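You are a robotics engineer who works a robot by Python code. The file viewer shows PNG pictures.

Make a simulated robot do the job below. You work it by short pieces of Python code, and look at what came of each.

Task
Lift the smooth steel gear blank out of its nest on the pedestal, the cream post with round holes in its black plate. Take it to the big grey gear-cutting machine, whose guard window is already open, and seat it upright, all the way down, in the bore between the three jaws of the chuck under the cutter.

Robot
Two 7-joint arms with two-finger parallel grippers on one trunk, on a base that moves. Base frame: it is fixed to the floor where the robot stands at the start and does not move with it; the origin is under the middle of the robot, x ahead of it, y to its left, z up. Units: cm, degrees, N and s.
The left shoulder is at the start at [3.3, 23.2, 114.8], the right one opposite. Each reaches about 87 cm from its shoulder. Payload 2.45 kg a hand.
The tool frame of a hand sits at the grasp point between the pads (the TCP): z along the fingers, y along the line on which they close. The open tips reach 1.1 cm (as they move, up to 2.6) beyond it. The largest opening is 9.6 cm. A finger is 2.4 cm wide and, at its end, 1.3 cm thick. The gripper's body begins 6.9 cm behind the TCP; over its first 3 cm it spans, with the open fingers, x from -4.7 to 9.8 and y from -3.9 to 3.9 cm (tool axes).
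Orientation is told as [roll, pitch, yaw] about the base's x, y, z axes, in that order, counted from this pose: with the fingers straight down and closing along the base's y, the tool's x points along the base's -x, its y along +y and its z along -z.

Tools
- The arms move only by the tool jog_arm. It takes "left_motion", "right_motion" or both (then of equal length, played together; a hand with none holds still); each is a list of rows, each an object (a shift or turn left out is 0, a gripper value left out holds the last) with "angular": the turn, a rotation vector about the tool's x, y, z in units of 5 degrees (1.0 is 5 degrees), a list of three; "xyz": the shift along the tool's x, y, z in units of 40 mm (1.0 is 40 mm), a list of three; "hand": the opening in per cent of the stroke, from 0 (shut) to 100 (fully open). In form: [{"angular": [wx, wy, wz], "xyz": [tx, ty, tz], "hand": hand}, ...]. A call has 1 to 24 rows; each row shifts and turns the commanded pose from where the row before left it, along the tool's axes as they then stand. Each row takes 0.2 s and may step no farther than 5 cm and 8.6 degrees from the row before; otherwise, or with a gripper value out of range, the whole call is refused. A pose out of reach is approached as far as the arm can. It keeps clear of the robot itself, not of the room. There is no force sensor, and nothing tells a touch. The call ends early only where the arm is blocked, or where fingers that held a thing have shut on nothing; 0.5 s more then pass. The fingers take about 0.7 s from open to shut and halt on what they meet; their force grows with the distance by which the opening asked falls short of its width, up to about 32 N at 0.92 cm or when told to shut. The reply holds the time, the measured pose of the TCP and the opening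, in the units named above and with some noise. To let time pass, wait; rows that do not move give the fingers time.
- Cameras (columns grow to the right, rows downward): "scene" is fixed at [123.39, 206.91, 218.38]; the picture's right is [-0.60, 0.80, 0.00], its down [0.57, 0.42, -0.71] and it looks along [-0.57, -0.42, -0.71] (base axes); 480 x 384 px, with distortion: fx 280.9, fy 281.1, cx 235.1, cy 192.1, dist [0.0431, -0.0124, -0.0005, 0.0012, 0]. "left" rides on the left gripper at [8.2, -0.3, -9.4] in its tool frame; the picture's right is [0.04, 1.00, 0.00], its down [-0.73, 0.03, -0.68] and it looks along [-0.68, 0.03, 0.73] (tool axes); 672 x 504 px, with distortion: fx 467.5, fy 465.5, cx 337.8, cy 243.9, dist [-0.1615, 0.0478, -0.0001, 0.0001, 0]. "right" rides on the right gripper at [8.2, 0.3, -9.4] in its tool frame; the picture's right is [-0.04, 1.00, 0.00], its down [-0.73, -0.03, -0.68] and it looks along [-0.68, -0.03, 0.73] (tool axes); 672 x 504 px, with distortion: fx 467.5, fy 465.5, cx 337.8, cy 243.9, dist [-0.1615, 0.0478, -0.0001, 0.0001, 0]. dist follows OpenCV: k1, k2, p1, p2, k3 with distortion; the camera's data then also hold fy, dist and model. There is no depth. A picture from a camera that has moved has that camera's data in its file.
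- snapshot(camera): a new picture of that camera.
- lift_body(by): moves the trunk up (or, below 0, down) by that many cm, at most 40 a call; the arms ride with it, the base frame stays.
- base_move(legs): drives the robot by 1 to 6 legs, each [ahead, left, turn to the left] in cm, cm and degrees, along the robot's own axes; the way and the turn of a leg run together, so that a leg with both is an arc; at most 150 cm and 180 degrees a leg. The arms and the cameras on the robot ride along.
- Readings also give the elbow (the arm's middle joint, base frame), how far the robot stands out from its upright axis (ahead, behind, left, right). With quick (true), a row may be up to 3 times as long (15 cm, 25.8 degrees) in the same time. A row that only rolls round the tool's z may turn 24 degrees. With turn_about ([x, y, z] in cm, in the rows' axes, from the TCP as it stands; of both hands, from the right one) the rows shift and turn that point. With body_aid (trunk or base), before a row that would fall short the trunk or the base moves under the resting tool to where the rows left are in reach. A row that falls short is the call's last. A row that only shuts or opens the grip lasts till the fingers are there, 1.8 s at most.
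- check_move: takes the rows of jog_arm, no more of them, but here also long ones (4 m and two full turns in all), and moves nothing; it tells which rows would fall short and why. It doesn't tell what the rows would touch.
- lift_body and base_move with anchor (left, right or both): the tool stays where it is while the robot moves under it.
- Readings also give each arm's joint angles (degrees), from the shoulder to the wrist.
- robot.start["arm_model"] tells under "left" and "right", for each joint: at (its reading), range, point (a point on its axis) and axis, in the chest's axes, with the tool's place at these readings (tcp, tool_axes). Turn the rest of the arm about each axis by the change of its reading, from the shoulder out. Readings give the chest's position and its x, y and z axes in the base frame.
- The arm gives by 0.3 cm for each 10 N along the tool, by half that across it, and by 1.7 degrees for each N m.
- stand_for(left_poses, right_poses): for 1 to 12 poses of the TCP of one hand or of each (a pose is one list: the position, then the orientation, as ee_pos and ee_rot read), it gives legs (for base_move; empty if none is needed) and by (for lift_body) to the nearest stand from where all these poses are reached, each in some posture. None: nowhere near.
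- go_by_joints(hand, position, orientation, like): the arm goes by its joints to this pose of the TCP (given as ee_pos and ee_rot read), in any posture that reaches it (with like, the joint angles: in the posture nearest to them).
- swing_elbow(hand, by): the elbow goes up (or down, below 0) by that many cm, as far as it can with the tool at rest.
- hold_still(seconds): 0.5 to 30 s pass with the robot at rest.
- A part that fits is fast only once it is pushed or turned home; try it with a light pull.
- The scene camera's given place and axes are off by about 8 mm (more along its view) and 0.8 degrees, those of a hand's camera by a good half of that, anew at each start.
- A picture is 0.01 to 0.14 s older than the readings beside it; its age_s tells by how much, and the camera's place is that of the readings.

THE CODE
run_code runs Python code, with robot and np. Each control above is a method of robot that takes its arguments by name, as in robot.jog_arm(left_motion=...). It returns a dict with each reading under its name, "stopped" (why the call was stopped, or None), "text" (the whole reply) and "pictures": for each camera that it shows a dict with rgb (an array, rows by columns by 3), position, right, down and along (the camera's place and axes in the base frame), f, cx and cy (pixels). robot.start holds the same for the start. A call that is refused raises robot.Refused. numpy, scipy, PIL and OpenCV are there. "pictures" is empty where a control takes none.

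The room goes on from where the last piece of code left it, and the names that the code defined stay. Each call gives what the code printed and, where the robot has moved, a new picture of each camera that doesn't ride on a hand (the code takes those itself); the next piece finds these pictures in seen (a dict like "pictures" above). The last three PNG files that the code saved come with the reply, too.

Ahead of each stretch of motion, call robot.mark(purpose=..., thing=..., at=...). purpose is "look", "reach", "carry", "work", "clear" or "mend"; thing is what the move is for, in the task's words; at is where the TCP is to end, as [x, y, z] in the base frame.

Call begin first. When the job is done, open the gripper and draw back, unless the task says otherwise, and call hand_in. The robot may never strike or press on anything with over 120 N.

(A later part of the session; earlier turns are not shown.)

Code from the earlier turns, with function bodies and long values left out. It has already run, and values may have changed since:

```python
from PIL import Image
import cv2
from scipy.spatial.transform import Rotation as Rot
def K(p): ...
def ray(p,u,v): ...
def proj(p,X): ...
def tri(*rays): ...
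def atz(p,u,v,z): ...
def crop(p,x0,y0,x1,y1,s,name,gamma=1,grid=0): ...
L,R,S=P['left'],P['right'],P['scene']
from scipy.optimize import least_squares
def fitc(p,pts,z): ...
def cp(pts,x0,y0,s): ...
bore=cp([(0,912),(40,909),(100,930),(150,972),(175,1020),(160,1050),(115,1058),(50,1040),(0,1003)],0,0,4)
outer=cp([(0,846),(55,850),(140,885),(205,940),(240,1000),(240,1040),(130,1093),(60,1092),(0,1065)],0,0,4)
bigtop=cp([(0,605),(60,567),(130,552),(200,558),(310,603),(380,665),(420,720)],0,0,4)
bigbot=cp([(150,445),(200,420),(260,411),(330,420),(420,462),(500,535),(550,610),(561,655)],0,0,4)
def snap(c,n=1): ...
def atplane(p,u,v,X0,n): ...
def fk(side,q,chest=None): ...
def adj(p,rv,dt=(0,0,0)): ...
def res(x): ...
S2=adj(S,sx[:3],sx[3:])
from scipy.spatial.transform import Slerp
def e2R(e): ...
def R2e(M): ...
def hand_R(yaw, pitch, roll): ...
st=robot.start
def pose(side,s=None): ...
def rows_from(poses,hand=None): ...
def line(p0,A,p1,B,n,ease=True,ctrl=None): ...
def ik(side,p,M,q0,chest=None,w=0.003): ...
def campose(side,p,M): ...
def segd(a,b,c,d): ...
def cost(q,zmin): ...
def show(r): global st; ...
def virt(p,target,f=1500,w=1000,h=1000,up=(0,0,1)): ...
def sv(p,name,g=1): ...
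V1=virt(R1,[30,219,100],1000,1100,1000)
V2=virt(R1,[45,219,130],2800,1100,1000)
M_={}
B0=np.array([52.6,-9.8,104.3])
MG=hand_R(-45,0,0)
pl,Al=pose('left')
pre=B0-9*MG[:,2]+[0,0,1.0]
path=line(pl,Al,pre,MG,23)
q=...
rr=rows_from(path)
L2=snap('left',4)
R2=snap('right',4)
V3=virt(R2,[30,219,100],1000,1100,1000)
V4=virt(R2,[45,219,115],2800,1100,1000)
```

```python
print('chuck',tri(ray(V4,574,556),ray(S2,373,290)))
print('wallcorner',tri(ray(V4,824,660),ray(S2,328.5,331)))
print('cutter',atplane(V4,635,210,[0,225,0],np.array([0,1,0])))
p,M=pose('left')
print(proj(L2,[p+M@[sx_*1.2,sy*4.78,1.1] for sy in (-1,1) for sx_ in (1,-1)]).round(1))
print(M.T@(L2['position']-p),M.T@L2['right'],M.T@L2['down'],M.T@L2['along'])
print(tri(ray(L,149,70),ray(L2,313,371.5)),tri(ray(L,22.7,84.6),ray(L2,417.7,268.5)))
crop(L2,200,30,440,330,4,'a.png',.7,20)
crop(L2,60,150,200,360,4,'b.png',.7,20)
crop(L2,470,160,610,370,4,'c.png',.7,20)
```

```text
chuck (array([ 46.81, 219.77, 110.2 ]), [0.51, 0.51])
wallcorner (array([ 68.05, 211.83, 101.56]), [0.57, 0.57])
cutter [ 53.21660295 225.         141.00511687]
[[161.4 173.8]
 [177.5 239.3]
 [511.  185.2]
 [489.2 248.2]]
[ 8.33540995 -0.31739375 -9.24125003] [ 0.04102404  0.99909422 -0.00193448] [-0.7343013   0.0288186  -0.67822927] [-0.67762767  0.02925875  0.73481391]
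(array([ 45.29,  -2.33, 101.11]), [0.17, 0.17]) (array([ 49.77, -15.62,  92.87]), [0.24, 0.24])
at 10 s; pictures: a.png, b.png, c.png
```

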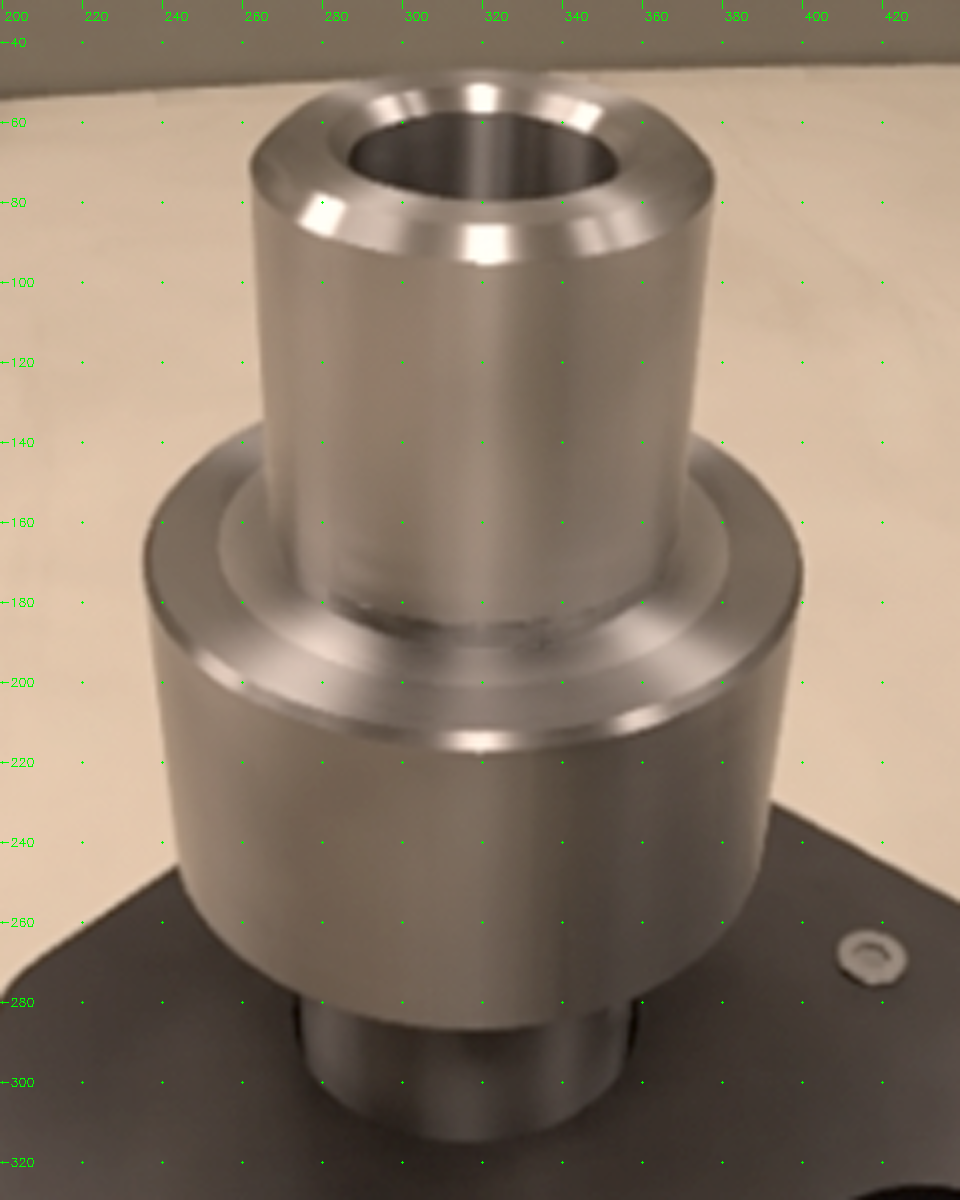

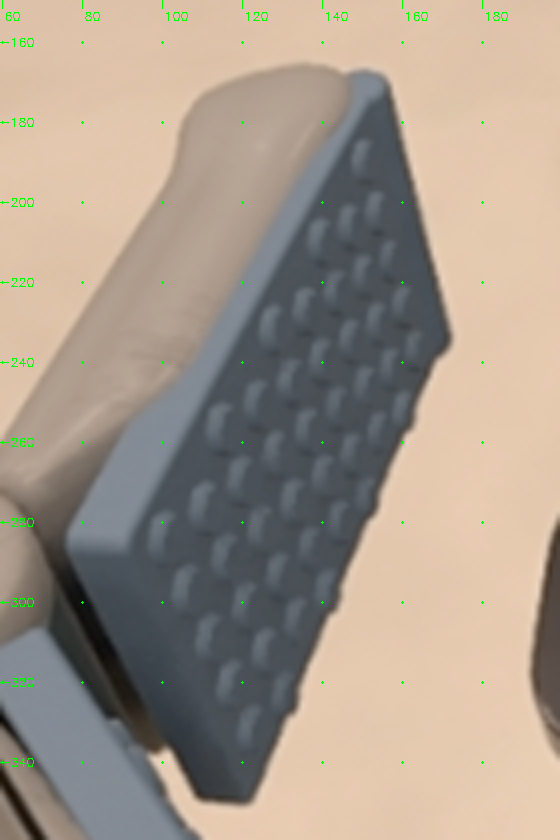

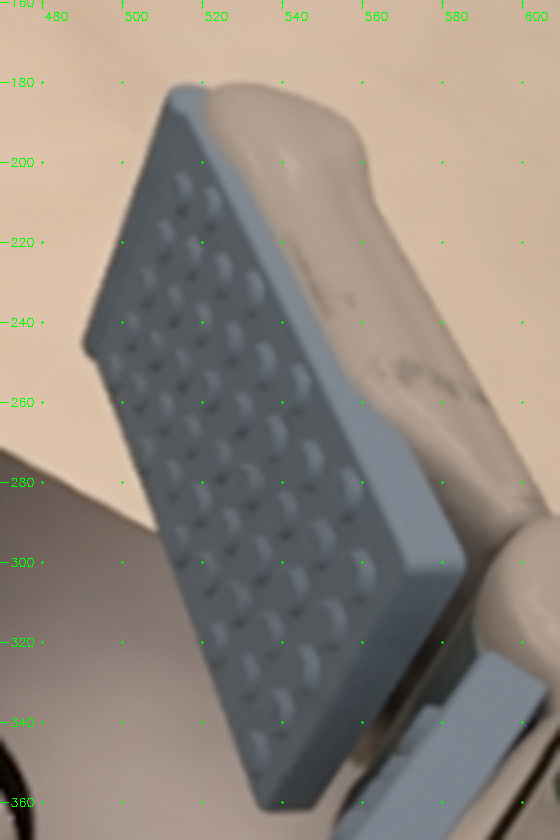

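```python
def adjc(p,x):
    Cm=np.array([p['right'],p['down'],p['along']]).T
    return adj(p,Cm@x[:3],Cm@x[3:6])
def cres(p,pts,c,r,ax=(0,0,1)):
    ax=np.array(ax,float);ax/=np.linalg.norm(ax);e1=np.cross(ax,[0,1,0.]);e1/=np.linalg.norm(e1);e2=np.cross(ax,e1)
    t=np.linspace(0,2*np.pi,181);uv=proj(p,np.array(c)+r*(np.cos(t)[:,None]*e1+np.sin(t)[:,None]*e2))
    pts=np.array(pts,float);m=(uv[1:]+uv[:-1])/2;d=uv[1:]-uv[:-1];d/=np.linalg.norm(d,axis=1)[:,None]
    i=np.linalg.norm(pts[:,None]-m[None],axis=2).argmin(1);v=pts-m[i]
    return v[:,0]*d[i,1]-v[:,1]*d[i,0]
def sres(p,pts,c,r,ax=(0,0,1)):
    out=[]
    for u,v in pts:
        o,d=ray(p,u,v);n=np.cross(d,ax);n/=np.linalg.norm(n)
        out.append((abs((np.array(c)-o)@n)-r)*p['f']/np.linalg.norm(np.array(c)-o))
    return np.array(out)
k=lambda pts:cp(pts,200,30,4)
outer2=k([(250,168),(262,205),(310,237),(400,259),(485,264),(570,259),(650,240),(700,212),(716,178)])
bore2=k([(349,160),(375,132),(425,117),(485,112),(545,119),(595,137),(620,166)])
bigtop2=k([(143,565),(160,628),(240,695),(350,738),(480,752),(630,730),(740,675),(790,618),(803,575),(770,490),(200,470)])
bigbot2=k([(185,885),(225,945),(300,995),(380,1021),(470,1031),(560,1025),(640,1000),(710,955),(752,898)])
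pl2=k([(293,1020),(305,1075),(345,1112),(400,1134),(465,1142),(530,1135),(590,1108),(628,1068),(639,1020)])
low2=k([(302,1010),(631,1012)])
holeR=cp([(374,540),(388,490),(440,435),(525,403),(590,425),(611,480),(585,555),(520,605),(460,619),(400,597)],440,0,4)
holeL=cp([(113,30),(130,95),(190,162),(275,190),(345,170),(378,100),(365,35)],0,0,4)
pl1=cp([(325,405),(385,385),(450,398),(510,440),(548,500),(553,545),(543,575)],0,0,4)
hole2=[(395,355),(404,335),(432,325.5),(465,338),(479,366),(470,389),(444,397),(410,384)]
def res(x):
    l=adjc(L,x[0:6]);l2=adj(adjc(L2,x[0:6]),np.zeros(3),x[31:34]);r_=adjc(R,x[6:12]);ax,ay,zp,zo,ro,zb,rb,zt,zbb,rB,rh=x[12:23];s1=[*x[23:25],zp+.1];s2=[*x[25:27],zp+.1];hc=[*x[27:29],zp];hr=x[29];rl=x[30]
    return np.r_[cres(l,outer[:5],[ax,ay,zo],ro),cres(l2,outer2,[ax,ay,zo],ro),cres(l,bore[4:],[ax,ay,zb],rb),cres(l2,bore2,[ax,ay,zb],rb),cres(l,bigtop,[ax,ay,zt],rB),cres(l2,bigtop2,[ax,ay,zt],rB),cres(l,bigbot,[ax,ay,zbb],rB),cres(l2,bigbot2,[ax,ay,zbb],rB),cres(l,pl1,[ax,ay,zp],rh),cres(l2,pl2,[ax,ay,zp],rh),sres(l2,low2,[ax,ay,zp],rl),
      cres(r_,holeR,hc,hr),cres(l,holeL,hc,hr),cres(l2,hole2,hc,hr)*.5,
      (proj(l,[s1,s2])-[(149,70),(22.7,84.6)]).ravel(),(proj(r_,[s1,s2])-[(614.3,172.7),(493.3,185.2)]).ravel(),(proj(l2,[s1,s2])-[(313,371.5),(417.6,268.8)]).ravel(),
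      x[0:3]/np.radians(.4),x[3:6]/.3,x[6:9]/np.radians(.4),x[9:12]/.3,x[31:34]/.1]
x0=np.r_[np.zeros(12),52.6,-9.8,93.8,106.2,2.2,106.2,1.3,101.3,97.5,3.65,2.3,48.34,-5.53,49.27,-15.06,44.5,-10.7,2.15,2.2,0,0,0]
f=least_squares(res,x0,x_scale=np.r_[[.01]*3,[1]*3,[.01]*3,[1]*25]);bx=f.x
print(np.degrees(bx[:3]).round(2),bx[3:6].round(2),np.degrees(bx[6:9]).round(2),bx[9:12].round(2))
print(dict(zip('ax ay zp zo ro zb rb zt zbb rB rh'.split(),bx[12:23].round(2).tolist())),bx[23:].round(2),np.sqrt(np.mean(f.fun**2)))
l2=adjc(L2,bx[:6])
print(proj(l2,[p+M@[sx_*1.2,sy*4.78,1.1] for sy in (-1,1) for sx_ in (1,-1)]).round(1))
print('blank in tool',M.T@(np.array([bx[12],bx[13],104.3])-p))
for i in range(3):
    r=robot.snapshot(camera='left');print(r.get('left_ee_pos'),r.get('left_ee_rot'),r['pictures']['left']['position'])
```

```text
[-0.01  0.04  0.  ] [0.19 0.1  0.07] [ 0.12 -0.05  0.18] [ 0.01 -0.08  0.  ]
{'ax': 52.91, 'ay': -9.8, 'zp': 93.42, 'zo': 106.17, 'ro': 2.39, 'zb': 106.23, 'rb': 1.4, 'zt': 101.54, 'zbb': 97.22, 'rB': 3.88, 'rh': 2.54} [ 4.851e+01 -5.440e+00  4.943e+01 -1.501e+01  4.468e+01 -1.062e+01
  2.180e+00  2.400e+00 -1.000e-02 -1.000e-02  0.000e+00] 0.5644349213778894
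[[153.5 169.8]
 [170.4 235.9]
 [504.8 181.1]
 [483.6 244.9]]
blank in tool [-1.18518133 -0.47387327  9.38763743]
None None [ 39.57   3.23 113.79]
None None [ 39.57   3.23 113.79]
None None [ 39.57   3.23 113.79]
at 10 s; pictures: none, as the robot has not moved
```

```python
cmd=(pre.copy(),MG.copy())
G=pre+MG@[-1.15,-0.55,9.3]
rr=rows_from(line(pre,MG,G,MG,7))
for r_,h_ in zip(rr,[100,100,96,92,86,80,74]): r_['hand']=h_
rr.append(dict(hand=0))
robot.mark(purpose='reach',thing='gear blank',at=[52.85,-9.8,104.3])
show(robot.jog_arm(left_motion=rr))
L3=snap('left',3);sv(L3,'left.png')
print(pose('left')[1].round(3))
```

```text
stopped: None
clock: 12.4
left_ee_pos: [53.11, -9.72, 104.19]
left_ee_rot: [9.9, 89.9, 145.0]
left_width: 4.68
left_joint angles: [31.9, 5.7, -38.8, 115.3, -164.1, 41.9, 9.7]
left_elbow: [21.53, 24.72, 85.94]
right_ee_pos: [27.74, -17.66, 129.95]
right_ee_rot: [47.9, -25.1, 48.3]
right_width: 9.58
right_joint angles: [99.5, 55.9, -43.5, 109.7, -25.1, 94.7, -155.3]
right_elbow: [23.97, -50.43, 119.04]
left joints allow a turn about the tool's z of: [180.0, -70.0]
trunk travel left (down, up): [-31.6, 25.0]
robot x, y, heading: [-0.18, 0.38, -0.1]
stands out: [57.3, 27.6, 32.0, 58.8]
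chest position: [1.78, -0.14, 114.87]
chest axes: [[0.9978, 0.0001, -0.0666], [0.0, 1.0, 0.0013], [0.0666, -0.0013, 0.9978]]
[[ 0.001 -0.706  0.708]
 [-0.001 -0.708 -0.706]
 [ 1.     0.    -0.002]]
at 12 s; pictures: scene, left.png
```

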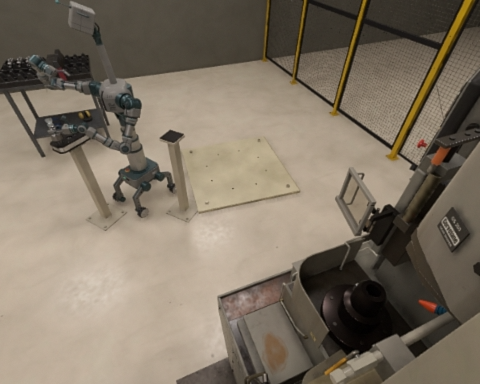

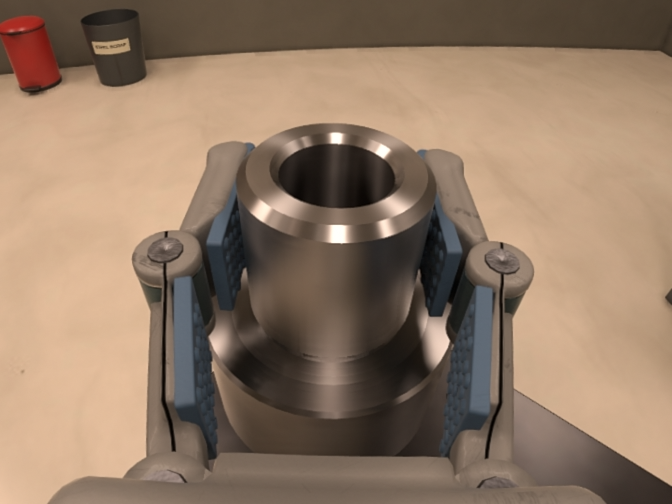

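```python
U=G+[0,0,10]
dz=[0.3,0.6,0.9,1.2,1.5,1.7,1.7,1.3,0.8]
rr=[dict(xyz=[d/4,0,0]) for d in dz]
robot.mark(purpose='carry',thing='gear blank',at=[53,-9.8,114.2])
show(robot.jog_arm(left_motion=rr))
L4=snap('left',3);sv(L4,'left.png')
S4=snap('scene',4);crop(S4,25,95,115,165,12,'a.png',0.8,10)
print(pose('left')[1].round(3))
```

```text
stopped: stopped in row 9 (left hand): the held thing left the tool; the commanded pose is now the measured one
clock: 14.7
left_ee_pos: [52.99, -9.69, 114.35]
left_ee_rot: [-68.9, 89.7, 66.2]
left_width: 0.0
left_joint angles: [43.3, 1.2, -34.9, 118.5, -160.8, 56.9, 12.0]
left_elbow: [27.23, 22.22, 90.07]
right_ee_pos: [27.73, -17.74, 129.94]
right_ee_rot: [48.1, -25.2, 48.4]
right_width: 9.58
right_joint angles: [99.5, 55.9, -43.5, 109.7, -25.1, 94.7, -155.3]
right_elbow: [24.29, -50.28, 119.14]
left joints allow a turn about the tool's z of: [200.0, -50.0]
trunk travel left (down, up): [-31.6, 25.0]
robot x, y, heading: [-0.18, 0.38, -0.1]
stands out: [55.6, 27.6, 29.8, 58.9]
chest position: [1.71, -0.2, 114.93]
chest axes: [[0.9978, 0.0001, -0.0664], [0.0, 1.0, 0.0021], [0.0664, -0.0021, 0.9978]]
stopped in row 9 (left hand): the held thing left the tool; the commanded pose is now the measured one
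[[-0.002 -0.706  0.708]
 [-0.005 -0.708 -0.706]
 [ 1.    -0.005 -0.002]]
at 15 s; pictures: scene, left.png, a.png
```

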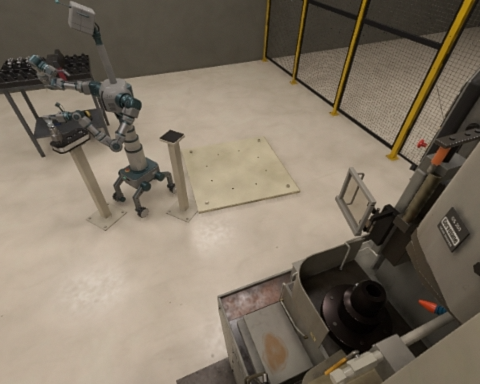

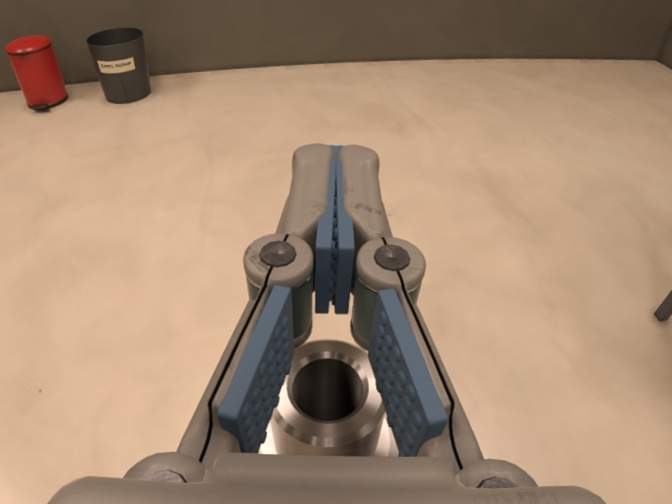

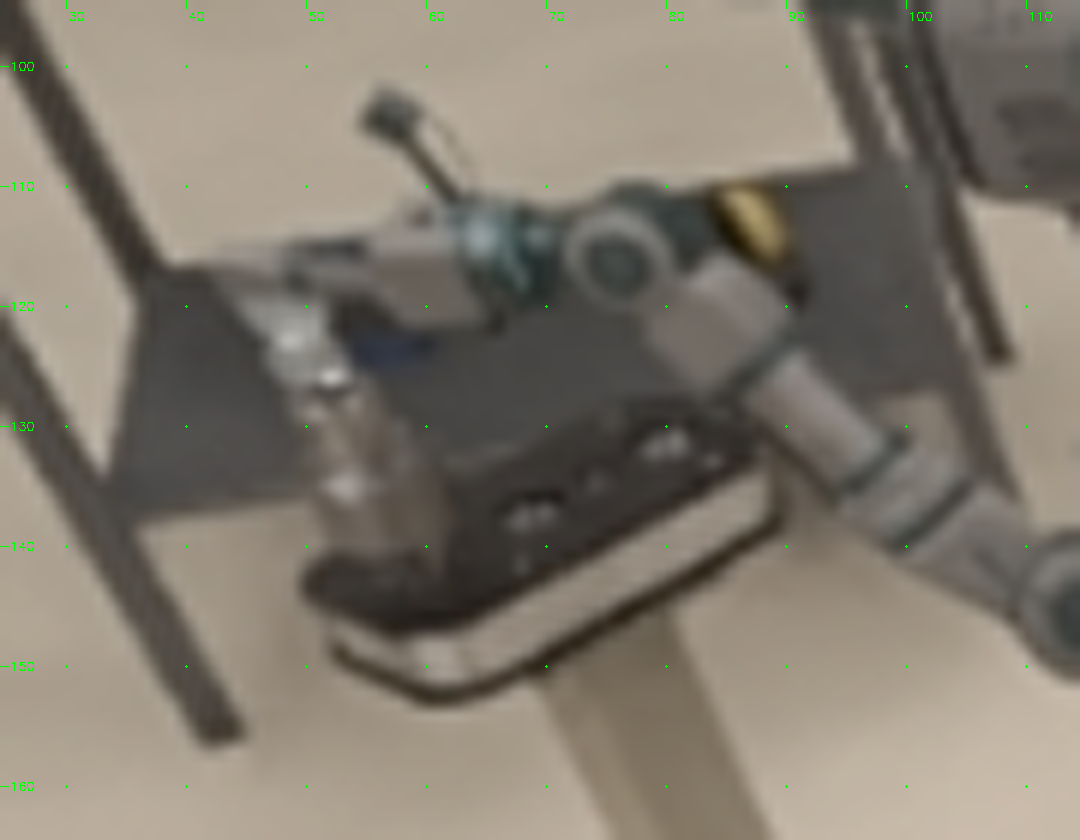

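```python
crop(L3,190,110,490,470,3,'a.png',.7,20)
crop(L4,250,320,410,470,6,'b.png',.7,10)
print(L3['position'],L4['position'],L3['along'],L4['along'],L3['right'],L4['right'])
def draw(p,circles,name,box=None,s=3,g=.7):
    x0,y0,x1,y1=box or (0,0,p['rgb'].shape[1],p['rgb'].shape[0])
    a=(255*(p['rgb'][y0:y1,x0:x1]/255.)**g).astype(np.uint8);a=cv2.resize(a,None,fx=s,fy=s,interpolation=cv2.INTER_CUBIC)
    t=np.linspace(0,2*np.pi,49)
    for cc in circles:
        c,r=cc[:2];ax=np.array(cc[2] if len(cc)>2 else (0,0,1.));e1=np.cross(ax,[0,1,0.]);e1/=np.linalg.norm(e1);e2=np.cross(ax,e1)
        for u,v in proj(p,np.array(c)+r*(np.cos(t)[:,None]*e1+np.sin(t)[:,None]*e2)):
            if abs(u)<5000 and abs(v)<5000: cv2.circle(a,(int((u-x0+.5)*s),int((v-y0+.5)*s)),1,(0,255,0),-1)
    Image.fromarray(a).save(name)
cs=[([52.91,-9.8,106.17],2.39),([52.91,-9.8,106.23],1.4),([52.91,-9.8,101.54],3.88)]
draw(adjc(L3,bx[:6]),cs,'a.png',(190,110,490,470),3)
draw(adjc(L4,bx[:6]),cs,'b.png',(250,320,410,470),6)
crop(L2,180,220,672,504,3,'c.png',.6,20)
```

```text
[ 46.56  -2.91 112.62] [ 46.45  -2.95 122.73] [ 0.4995 -0.5348 -0.6815] [ 0.5024 -0.534  -0.6801] [-0.7047 -0.7085  0.0395] [-0.7055 -0.7079  0.0346]
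at 15 s; pictures: a.png, b.png, c.png
```

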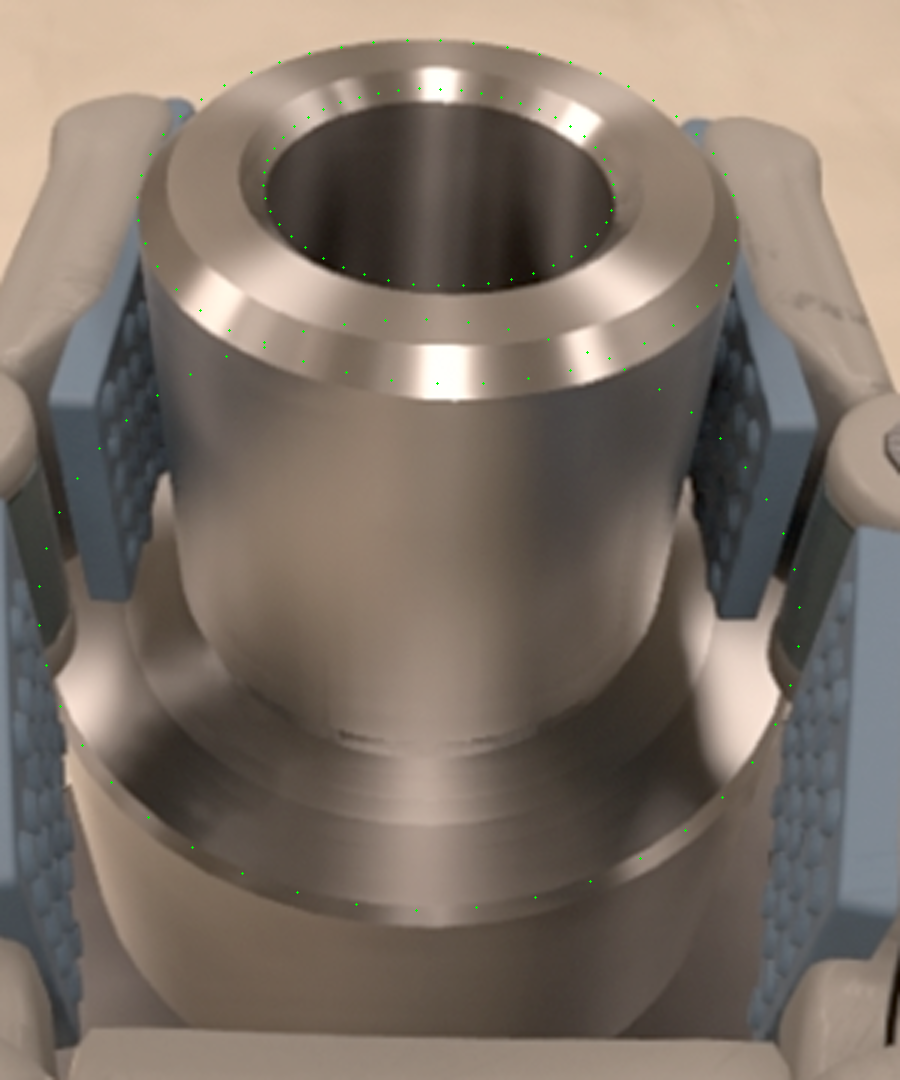

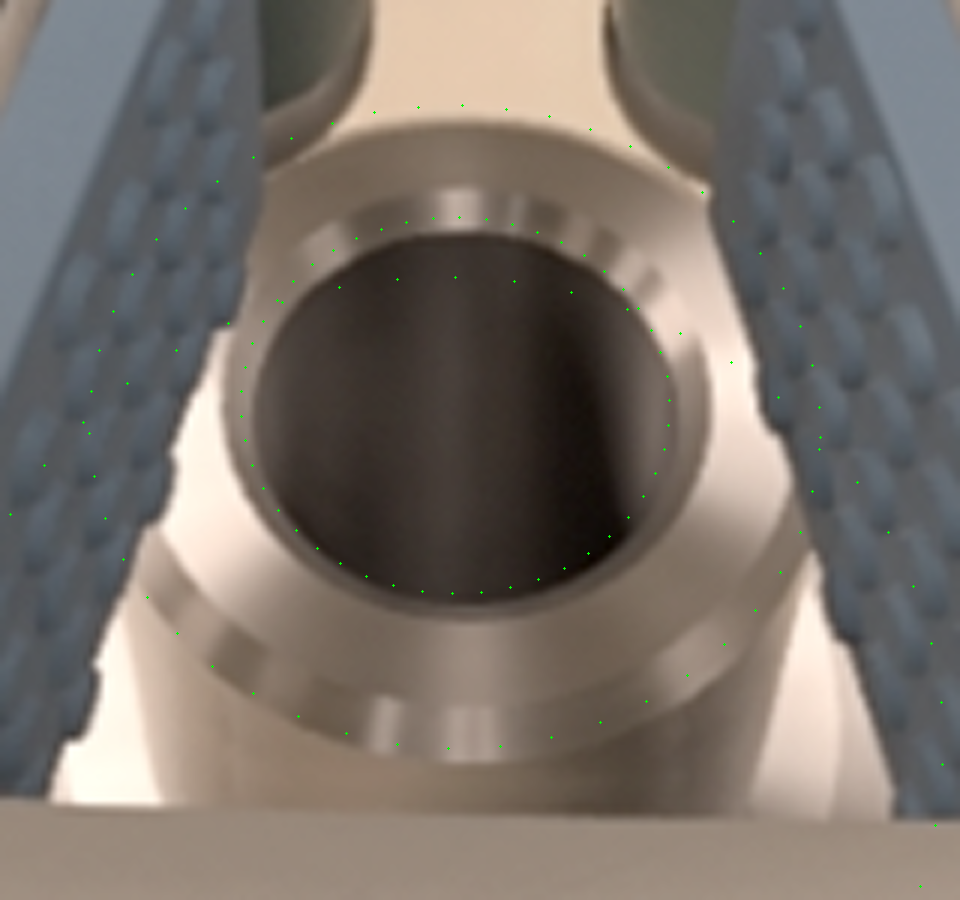

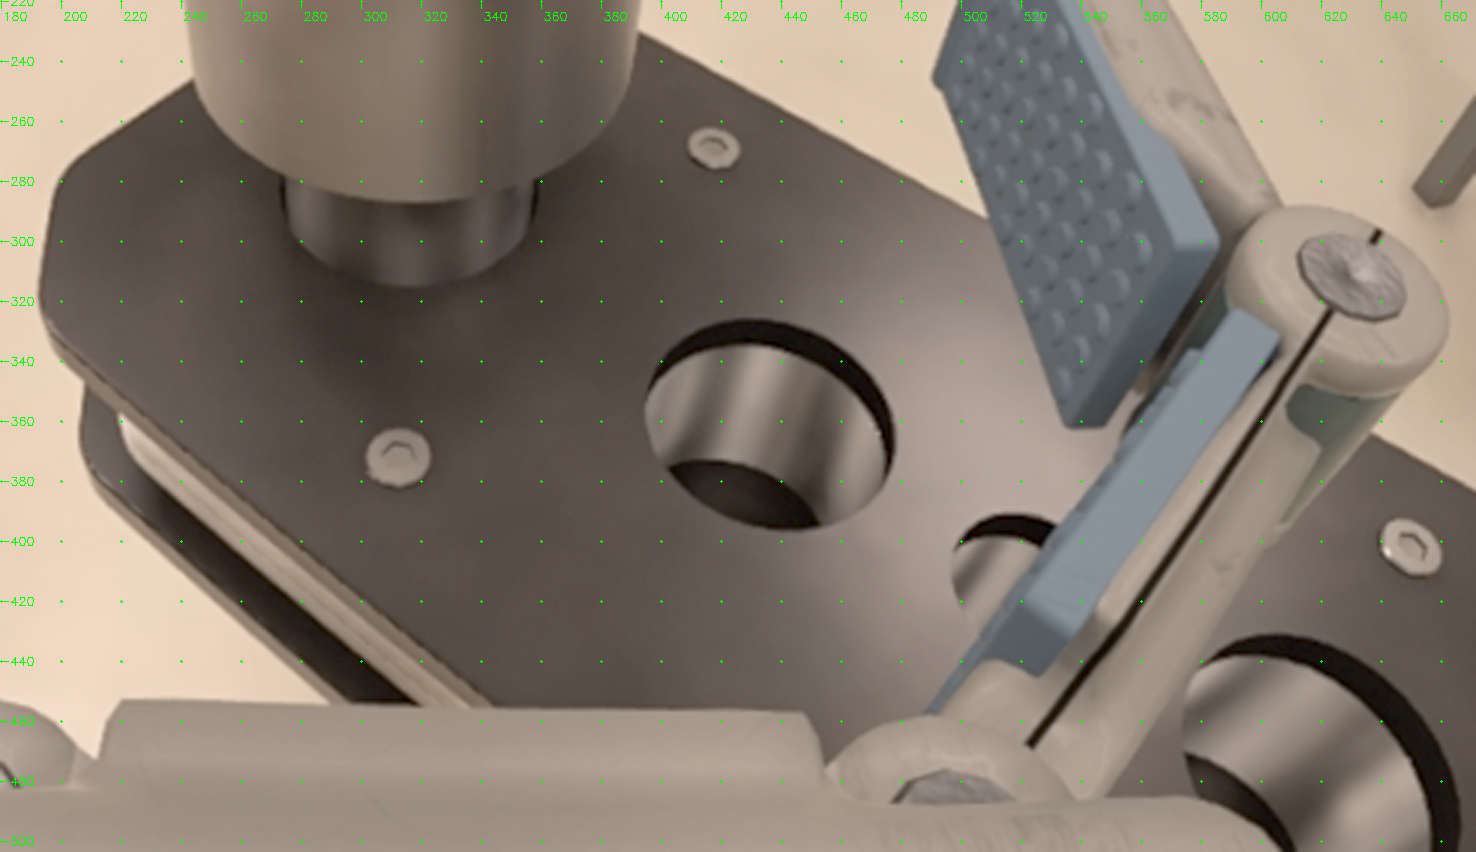

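```python
k3=lambda pts:cp(pts,190,110,3)
outer3=k3([(139,205),(160,280),(230,345),(330,387),(450,401),(560,384),(660,340),(722,280),(738,215)])
bore3=k3([(266,195),(290,145),(350,113),(440,101),(530,116),(592,155),(616,205)])
bigtop3=k3([(70,735),(150,835),(270,900),(430,927),(590,900),(700,825),(775,735)])
k4=lambda pts:cp(pts,250,320,6)
bore4=k4([(253,415),(290,310),(370,250),(465,231),(560,252),(640,315),(679,420),(640,530),(560,587),(465,604),(370,585),(290,525)])
outer4=k4([(135,600),(220,690),(330,745),(460,763),(600,738),(700,685),(790,590)])
# pad corners (upper tip, lower tip, upper rear, lower rear), open hand
padL=[(157,170.5),(172.3,235.5),(92,287.5),(122,349.5)];padR=[(511.5,184),(490.2,246.5),(570.8,302.3),(534,362)]
Cn=campose('left',np.zeros(3),np.eye(3))
for kk,vv in zip(['right','down','along'],[[.04,.9992,0],[-.7335,.0294,-.679],[-.6785,.0272,.7341]]): Cn[kk]=np.array(vv)
def res2(x):
    r=res(x[:34]);l3=adj(adjc(L3,x[:6]),np.zeros(3),x[34:37]);l4=adj(adjc(L4,x[:6]),np.zeros(3),x[37:40]);ax,ay,zp,zo,ro,zb,rb,zt,zbb,rB,rh=x[12:23]
    w,z1,z2,hy=x[40:44];cn=adjc(Cn,x[:6])
    pp=[[sx_*w,sy*hy,z] for sy in (-1,1) for z in (z1,z2) for sx_ in (1,-1)]
    return np.r_[r,cres(l3,outer3,[ax,ay,zo],ro),cres(l3,bore3,[ax,ay,zb],rb),cres(l3,bigtop3,[ax,ay,zt],rB)*.5,cres(l4,bore4,[ax,ay,zb],rb),cres(l4,outer4,[ax,ay,zo],ro),x[34:40]/.1,(proj(cn,pp)-np.array(padL+padR)).ravel(),(hy-4.82)/.05]
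f=least_squares(res2,np.r_[bx,np.zeros(6),1.2,1.1,-3,4.8],x_scale=np.r_[[.01]*3,[1]*3,[.01]*3,[1]*35]);b2=f.x
print(np.degrees(b2[:3]).round(2),b2[3:6].round(2),np.degrees(b2[6:9]).round(2),b2[9:12].round(2))
print(dict(zip('ax ay zp zo ro zb rb zt zbb rB rh'.split(),b2[12:23].round(2).tolist())),b2[29:].round(2).tolist(),np.sqrt(np.mean(f.fun**2)))
l1=adjc(L,b2[:6]);l2=adj(adjc(L2,b2[:6]),np.zeros(3),b2[31:34]);r1=adjc(R,b2[6:12]);zp=b2[14]
e=[atz(l1,167,2,zp),atz(l1,200,135,zp),atz(l2,200,331,zp),atz(l2,346,455,zp)];print(e)
d=e[1]-e[0];d/=np.linalg.norm(d);n=np.array([-d[1],d[0],0]);print(np.degrees(np.arctan2(d[1],d[0])),[(x-np.r_[b2[12:14],zp])@n for x in e])
print('lower plate',[(atz(l1,215,105,z)-np.r_[b2[12:14],z])@n for z in (89,90,91)],[(atz(l2,290,452,z)-np.r_[b2[12:14],z])@n for z in (89,90,91)])
for dd in [2.5,3,3.5,4]: print(dd,cres(l2,[(402,376),(420,373),(440,381),(452,394)],[*b2[27:29],zp-dd],b2[29]).round(1))
cn=adjc(Cn,b2[:6])
for x in [1.2,1.4,1.6,1.8]:
    print(x,[atplane(cn,*uv,[x,0,0],np.array([1,0,0])).round(2).tolist() for uv in [(277,253),(166,249),(30,292),(392,256),(501,259),(630,312)]])
for s_,pp_ in [(L,[44.75,7.16,113.65]),(L2,[45.91,-3.52,105.47]),(L3,[53.11,-9.72,104.19]),(L4,[52.99,-9.69,114.35])]:
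    Cm=np.array([s_['right'],s_['down'],s_['along']]).T@np.array([Cn['right'],Cn['down'],Cn['along']])
    print('tcp from cam',(s_['position']-Cm@Cn['position']).round(2),pp_)
```

```text
[ 0.2   0.04 -0.19] [0.08 0.11 0.27] [ 0.09 -0.12  0.12] [-0.05 -0.06  0.07]
{'ax': 52.98, 'ay': -9.86, 'zp': 93.36, 'zo': 106.06, 'ro': 2.38, 'zb': 106.14, 'rb': 1.39, 'zt': 101.44, 'zbb': 97.15, 'rB': 3.88, 'rh': 2.54} [2.18, 2.39, -0.13, -0.05, -0.02, -0.05, -0.08, 0.08, -0.0, -0.04, -0.03, 1.11, 0.78, -3.36, 4.77] 0.8301918719601616
[array([44.13, -3.58, 93.36]), array([53.5 , -2.73, 93.36]), array([54.52, -2.86, 93.36]), array([44.5 , -3.74, 93.36])]
5.183402006501997 [np.float64(7.056439492766957), np.float64(7.056439492766956), np.float64(6.834820152597422), np.float64(6.863666485589611)]
lower plate [np.float64(7.299932728772131), np.float64(7.61309719276691), np.float64(7.9262616567616915)] [np.float64(7.1567320491834225), np.float64(7.43642668908373), np.float64(7.716121328984037)]
2.5 [11.6 20.7 22.1 14.9]
3 [10.4 16.1 17.3 13. ]
3.5 [ 8.1 11.4 12.6 10.1]
4 [5.2 6.9 7.9 6.8]
1.2 [[1.2, -1.2, -2.28], [1.2, -3.55, -2.27], [1.2, -5.99, -3.64], [1.2, 1.2, -2.26], [1.2, 3.57, -2.25], [1.2, 5.98, -3.7]]
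1.4 [[1.4, -1.17, -2.49], [1.4, -3.45, -2.48], [1.4, -5.82, -3.8], [1.4, 1.16, -2.47], [1.4, 3.46, -2.46], [1.4, 5.8, -3.86]]
1.6 [[1.6, -1.14, -2.7], [1.6, -3.35, -2.69], [1.6, -5.65, -3.97], [1.6, 1.12, -2.68], [1.6, 3.35, -2.67], [1.6, 5.62, -4.03]]
1.8 [[1.8, -1.11, -2.9], [1.8, -3.25, -2.9], [1.8, -5.47, -4.14], [1.8, 1.08, -2.88], [1.8, 3.24, -2.87], [1.8, 5.43, -4.19]]
tcp from cam [ 44.47   6.84 113.78] [44.75, 7.16, 113.65]
tcp from cam [ 46.02  -3.64 105.62] [45.91, -3.52, 105.47]
tcp from cam [ 52.99  -9.73 104.38] [53.11, -9.72, 104.19]
tcp from cam [ 52.92  -9.76 114.51] [52.99, -9.69, 114.35]
at 15 s; pictures: none, as the robot has not moved
```

```python
p0,A0=pose('left')
tgt=np.array([52.98,-9.86,95.55])+0.9*n
D=tgt-np.array([52.92,-9.76,114.51]);MB=hand_R(-84.8,0,0)
zs=np.cumsum([0,.3,.7,1.2,1.6,1.9,2,2,2,1.9,1.7,1.4,1.1,.8,.4]);zs/=zs[-1]
us=np.r_[0,.07,.19,.34,.5,.66,.81,.93,np.ones(7)]
sl=Slerp([0,1],Rot.from_matrix([A0,MB]))
path=[(p0+np.r_[D[:2]*u,D[2]*z],sl(u).as_matrix()) for u,z in zip(us,zs)]
rr=rows_from(path,100)
q=np.array(st['left_joint angles'])
for p,M in path[::2]:
    q,e=ik('left',p,M,q,st);print(p.round(1),fk('left',q,st)[2][3].round(),q.round(),round(e,2))
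ck=robot.check_move(left_motion=rr)['text'];print(ck)
if 'every row' in ck:
    robot.mark(purpose='mend',thing='gear blank',at=(p0+D).round(2).tolist())
    show(robot.jog_arm(left_motion=rr))
    L5=snap('left',3);sv(L5,'left.png')
    S5=snap('scene',3);crop(S5,25,95,125,175,10,'a.png',0.8,10)
def tcpcam(s_):
    Cm=np.array([s_['right'],s_['down'],s_['along']]).T@np.array([Cn['right'],Cn['down'],Cn['along']])
    Cm=Rot.from_matrix(Cm).as_matrix()
    return s_['position']-Cm@Cn['position'],Cm
print(tcpcam(L5),tgt)
```

```text
[ 53.   -9.7 114.4] [27. 22. 90.] [  43.    1.  -35.  117. -161.   56.   12.] 0.0
[ 53.   -9.5 113.4] [28. 25. 91.] [  45.    6.  -35.  115. -147.   50.    6.] 0.0
[ 53.   -9.3 110.6] [28. 29. 91.] [  45.   12.  -35.  109. -121.   43.  -12.] 0.0
[ 53.   -9.  106.7] [27. 28. 90.] [ 43.  10. -31.  99. -96.  49. -39.] 0.0
[ 53.   -8.9 102.7] [26. 26. 89.] [ 41.   8. -29.  91. -85.  57. -54.] 0.0
[53.  -8.9 99.1] [25. 26. 88.] [ 38.   7. -29.  88. -84.  57. -60.] 0.0
[53.  -8.9 96.6] [24. 26. 88.] [ 36.   7. -28.  86. -82.  58. -64.] 0.0
[53.  -8.9 95.4] [24. 26. 87.] [ 36.   7. -28.  85. -82.  58. -66.] 0.0
every row is in reach
stopped: None
clock: 17.9
left_ee_pos: [52.9, -8.82, 95.32]
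left_ee_rot: [-21.0, 89.9, 74.3]
left_width: 9.61
left_joint angles: [39.4, 13.6, -38.0, 86.3, -72.8, 49.6, -67.7]
left_elbow: [25.04, 29.68, 89.01]
right_ee_pos: [27.73, -17.75, 129.95]
right_ee_rot: [47.9, -25.2, 48.3]
right_width: 9.58
right_joint angles: [99.5, 56.0, -43.5, 109.7, -25.1, 94.7, -155.3]
right_elbow: [23.73, -50.6, 119.09]
left joints allow a turn about the tool's z of: [100.0, -330.0]
trunk travel left (down, up): [-31.6, 25.0]
robot x, y, heading: [-0.18, 0.38, -0.1]
stands out: [59.5, 27.6, 37.0, 58.9]
chest position: [1.74, -0.15, 114.92]
chest axes: [[0.9978, 0.0001, -0.0666], [0.0, 1.0, 0.0017], [0.0666, -0.0017, 0.9978]]
(array([52.84554593, -8.97263242, 95.42135406]), array([[ 7.16196366e-04, -9.95901136e-01,  9.04456468e-02],
       [-1.94583067e-03, -9.04468867e-02, -9.95899380e-01],
       [ 9.99997850e-01,  5.37267603e-04, -2.00263270e-03]])) [52.89869033 -8.96368045 95.55      ]
at 18 s; pictures: scene, left.png, a.png
```

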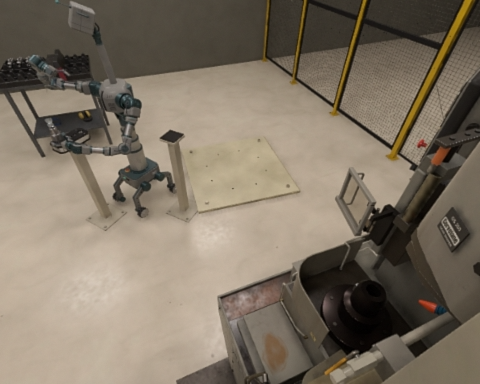

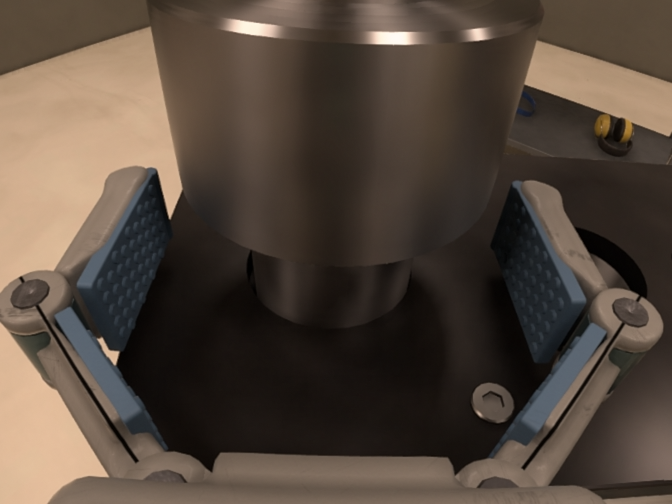

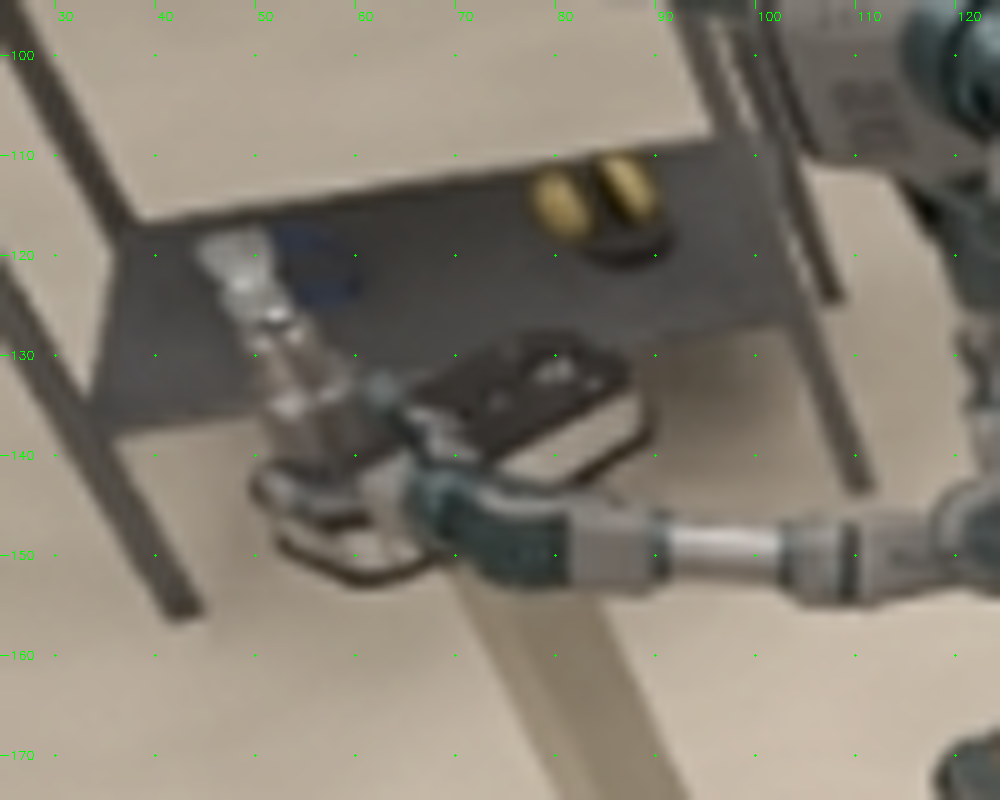

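```python
l5=adjc(L5,b2[:6])
draw(l5,[([52.98,-9.86,101.44],3.88),([52.98,-9.86,97.15],3.88),([52.98,-9.86,93.36],2.54)],'a.png',(120,0,570,350),3,.55)
```

```text
at 18 s; pictures: a.png
```

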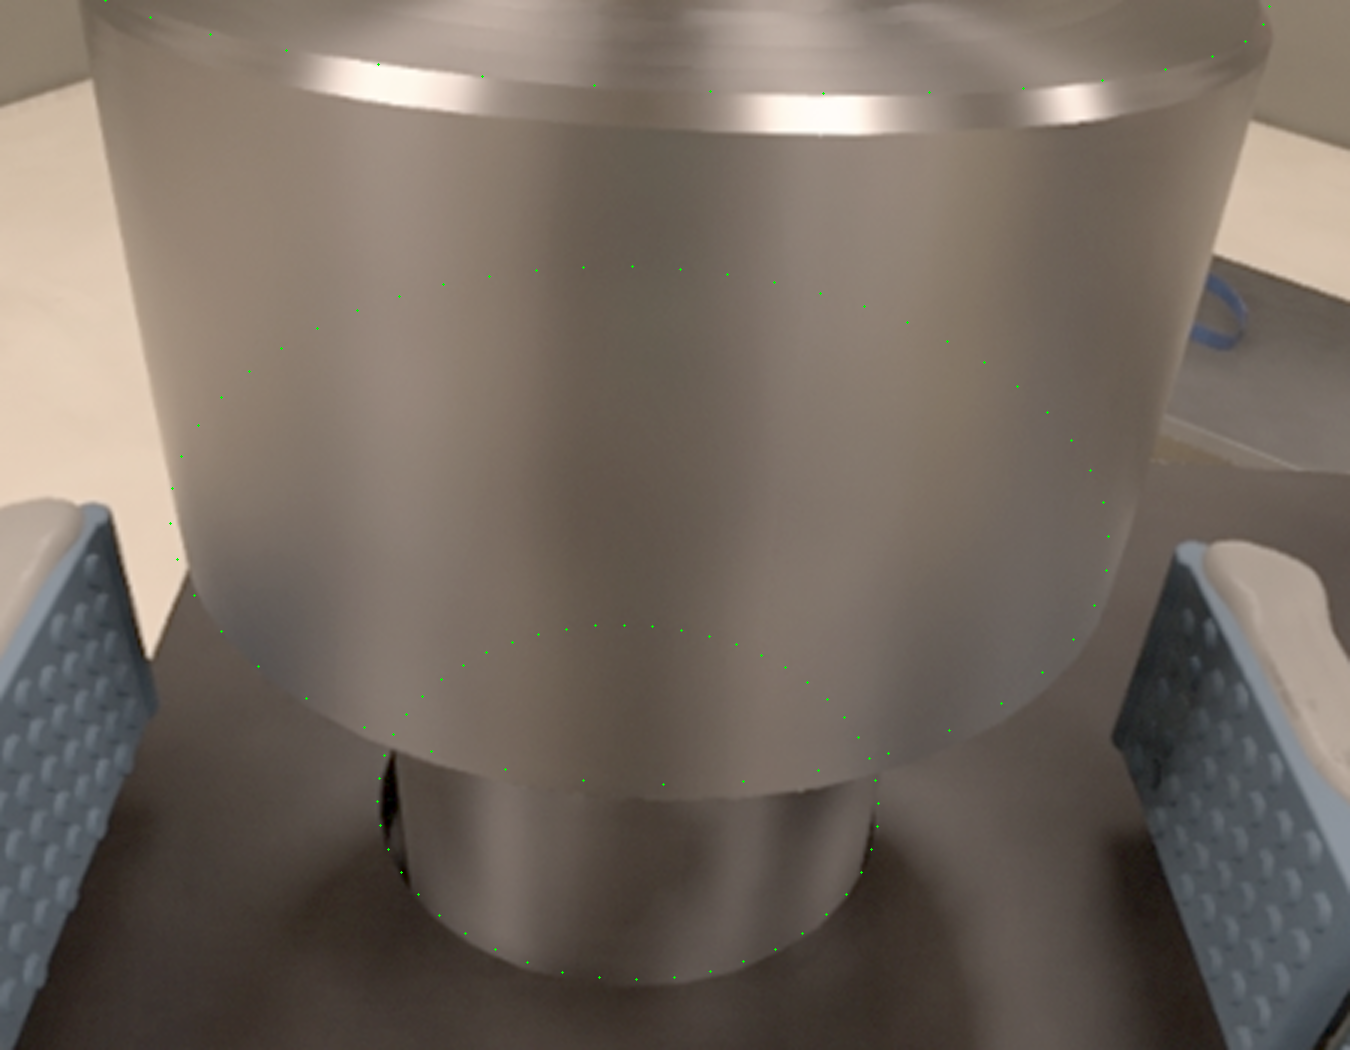

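```python
robot.mark(purpose='reach',thing='gear blank',at=[52.9,-8.8,95.3])
r=robot.jog_arm(left_motion=[dict(hand=0)]);print(r['left_width'],r['left_ee_pos'],r['stopped'])
L6=snap('left',3);sv(L6,'a.png')
if 4.2<r['left_width']<5.2:
    robot.mark(purpose='carry',thing='gear blank',at=[52.9,-8.8,97.5])
    show(robot.jog_arm(left_motion=[dict(xyz=[d/4,0,0]) for d in [.25,.4,.55,.6,.4]]))
    L7=snap('left',3);sv(L7,'left.png')
    print(tcpcam(L6),tcpcam(L7))
```

```text
4.71 [52.91, -8.82, 95.37] None
stopped: None
clock: 20.4
left_ee_pos: [53.23, -8.93, 96.85]
left_ee_rot: [24.6, 89.2, 119.6]
left_width: 4.71
left_joint angles: [41.1, 14.5, -38.6, 88.1, -73.7, 49.1, -64.0]
left_elbow: [25.67, 30.21, 89.61]
right_ee_pos: [27.88, -17.81, 129.91]
right_ee_rot: [47.9, -25.2, 48.5]
right_width: 9.58
right_joint angles: [99.7, 55.9, -43.4, 109.9, -25.0, 94.6, -155.0]
right_elbow: [23.91, -50.63, 119.28]
left joints allow a turn about the tool's z of: [110.0, -320.0]
trunk travel left (down, up): [-31.6, 25.0]
robot x, y, heading: [-0.17, 0.38, -0.1]
stands out: [57.3, 27.6, 37.4, 59.0]
chest position: [2.07, -0.36, 114.81]
chest axes: [[0.9976, 0.0002, -0.0695], [0.0, 1.0, 0.0026], [0.0695, -0.0026, 0.9976]]
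(array([52.80841171, -8.96550038, 95.47275772]), array([[ 8.97604048e-04, -9.95955206e-01,  8.98466625e-02],
       [-2.85325859e-03, -8.98488837e-02, -9.95951323e-01],
       [ 9.99995527e-01,  6.37614177e-04, -2.92236647e-03]])) (array([53.0662762 , -8.8672096 , 97.00186816]), array([[ 0.00642459, -0.99609425,  0.08806235],
       [-0.01122669, -0.08813047, -0.99604567],
       [ 0.99991634,  0.00541054, -0.01174904]]))
at 20 s; pictures: scene, a.png, left.png
```

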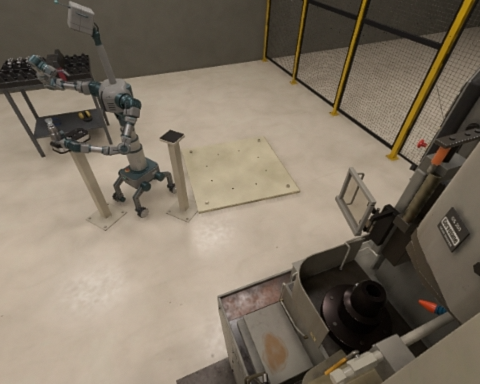

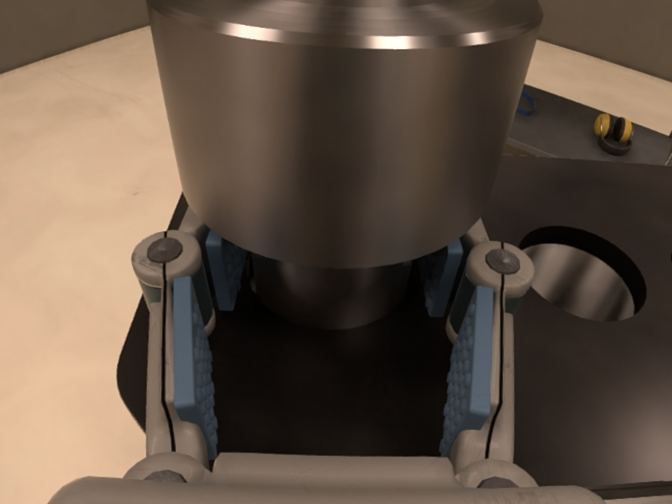

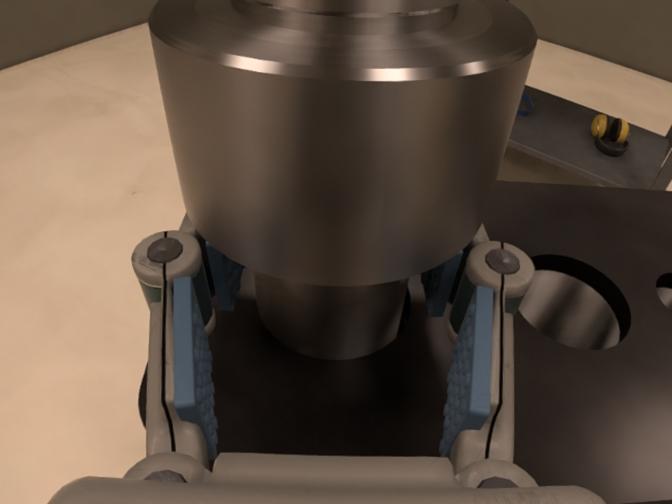

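```python
pc,Ac=tcpcam(L7)
Ml=hand_R(-84.9,0,0)
up=[(pc,Ac)]
sl=Slerp([0,1],Rot.from_matrix([Ac,Ml]))
for u,z in zip([.5,1,1,1,1,1],[.4,1.1,2.1,3.3,4.6,5.8]): up.append((pc+[-.2*u,-.05*u,z],sl(u).as_matrix()))
CARRY=np.array([57,28,104.5]);MC=hand_R(5,0,0)
sw=line(up[-1][0],Ml,CARRY,MC,18,ctrl=[55,0,106.5])
path=up+sw[1:]
q=np.array(st['left_joint angles'])
for p,M in path[::2]:
    q,e=ik('left',p,M,q,st);print(p.round(1),fk('left',q,st)[2][3].round(),q.round(),round(e,2))
rr=rows_from(path)
print(len(rr),robot.check_move(left_motion=rr)['text'])
print('FL hub',atz(S2,143.8,212.3,5),'FL motor',atz(S2,136,209,5),'FR motor',atz(S2,122.7,199,5),'FR wheel',atz(S2,116,196.5,5),'BL hub',atz(S2,175,188.7,5))
print('FL rim',atz(S2,139.5,214.5,5),atz(S2,148.2,210,5),'knee',atz(S2,134.5,197,20),atz(S2,168.5,173,20),atz(S2,115.5,185,20))
print('ped2 post',atz(S2,185.5,210.5,1),atz(S2,179,208,1),atz(S2,188.5,205.5,1),'bolts',atz(S2,169.3,210.8,1.5),atz(S2,186.7,218.3,1.5),atz(S2,122.2,211.8,1.5),atz(S2,105,226.5,1.5),atz(S2,89.5,217.8,1.5),atz(S2,107.5,203.8,1.5))
```

```text
[53.1 -8.9 97. ] [26. 30. 90.] [ 41.  14. -39.  87. -73.  49. -64.] 0.0
[52.9 -8.9 98.1] [26. 30. 90.] [ 42.  14. -38.  88. -74.  49. -63.] 0.0
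[ 52.9  -8.9 100.3] [27. 30. 91.] [ 44.  15. -39.  90. -75.  48. -59.] 0.0
[ 52.9  -8.9 102.8] [28. 30. 92.] [ 46.  15. -39.  92. -76.  48. -55.] 0.0
[ 53.2  -7.5 103.3] [27. 32. 91.] [ 44.  19. -39.  98. -82.  41. -48.] 0.0
[ 53.6  -5.2 103.9] [25. 34. 90.] [ 41.  22. -38. 105. -97.  36. -34.] 0.0
[ 54.1  -2.  104.5] [23. 33. 88.] [  35.   20.  -31.  113. -118.   38.  -18.] 0.0
[ 54.7   2.3 104.9] [20. 32. 86.] [  28.   16.  -23.  120. -136.   43.   -8.] 0.0
[ 55.3   7.4 105.2] [17. 30. 84.] [  22.   12.  -16.  125. -151.   47.   -3.] 0.0
[ 55.8  13.1 105.2] [15. 28. 83.] [  19.    9.  -10.  128. -162.   50.   -0.] 0.0
[ 56.3  18.8 105. ] [14. 17. 82.] [  17.  -10.    5.  129. -164.   55.  -20.] 0.01
[ 56.7  24.  104.8] [15. 11. 85.] [  20.  -23.   18.  129. -164.   56.  -36.] 0.26
[ 57.   28.  104.5] [16. 11. 85.] [  22.  -23.   23.  127. -164.   53.  -38.] 0.7
24 every row is in reach
FL hub [21.98 20.26  5.  ] FL motor [23.55 10.31  5.  ] FR motor [ 22.19 -12.39   5.  ] FR wheel [ 23.91 -21.2    5.  ] BL hub [-21.6   21.02   5.  ]
FL rim [26.48 19.07  5.  ] [17.25 21.44  5.  ] knee [20.73 10.22 20.  ] [-25.26  10.72  20.  ] [ 20.51 -19.54  20.  ]
ped2 post [-6.83 49.86  1.  ] [-5.46 41.89  1.  ] [-13.95  47.51   1.  ] bolts [ 3.56 36.91  1.5 ] [ 0.59 58.53  1.5 ] [32.72 -1.28  1.5 ] [54.82  1.03  1.5 ] [ 56.87 -21.05   1.5 ] [ 34.39 -23.07   1.5 ]
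at 20 s; pictures: scene
```

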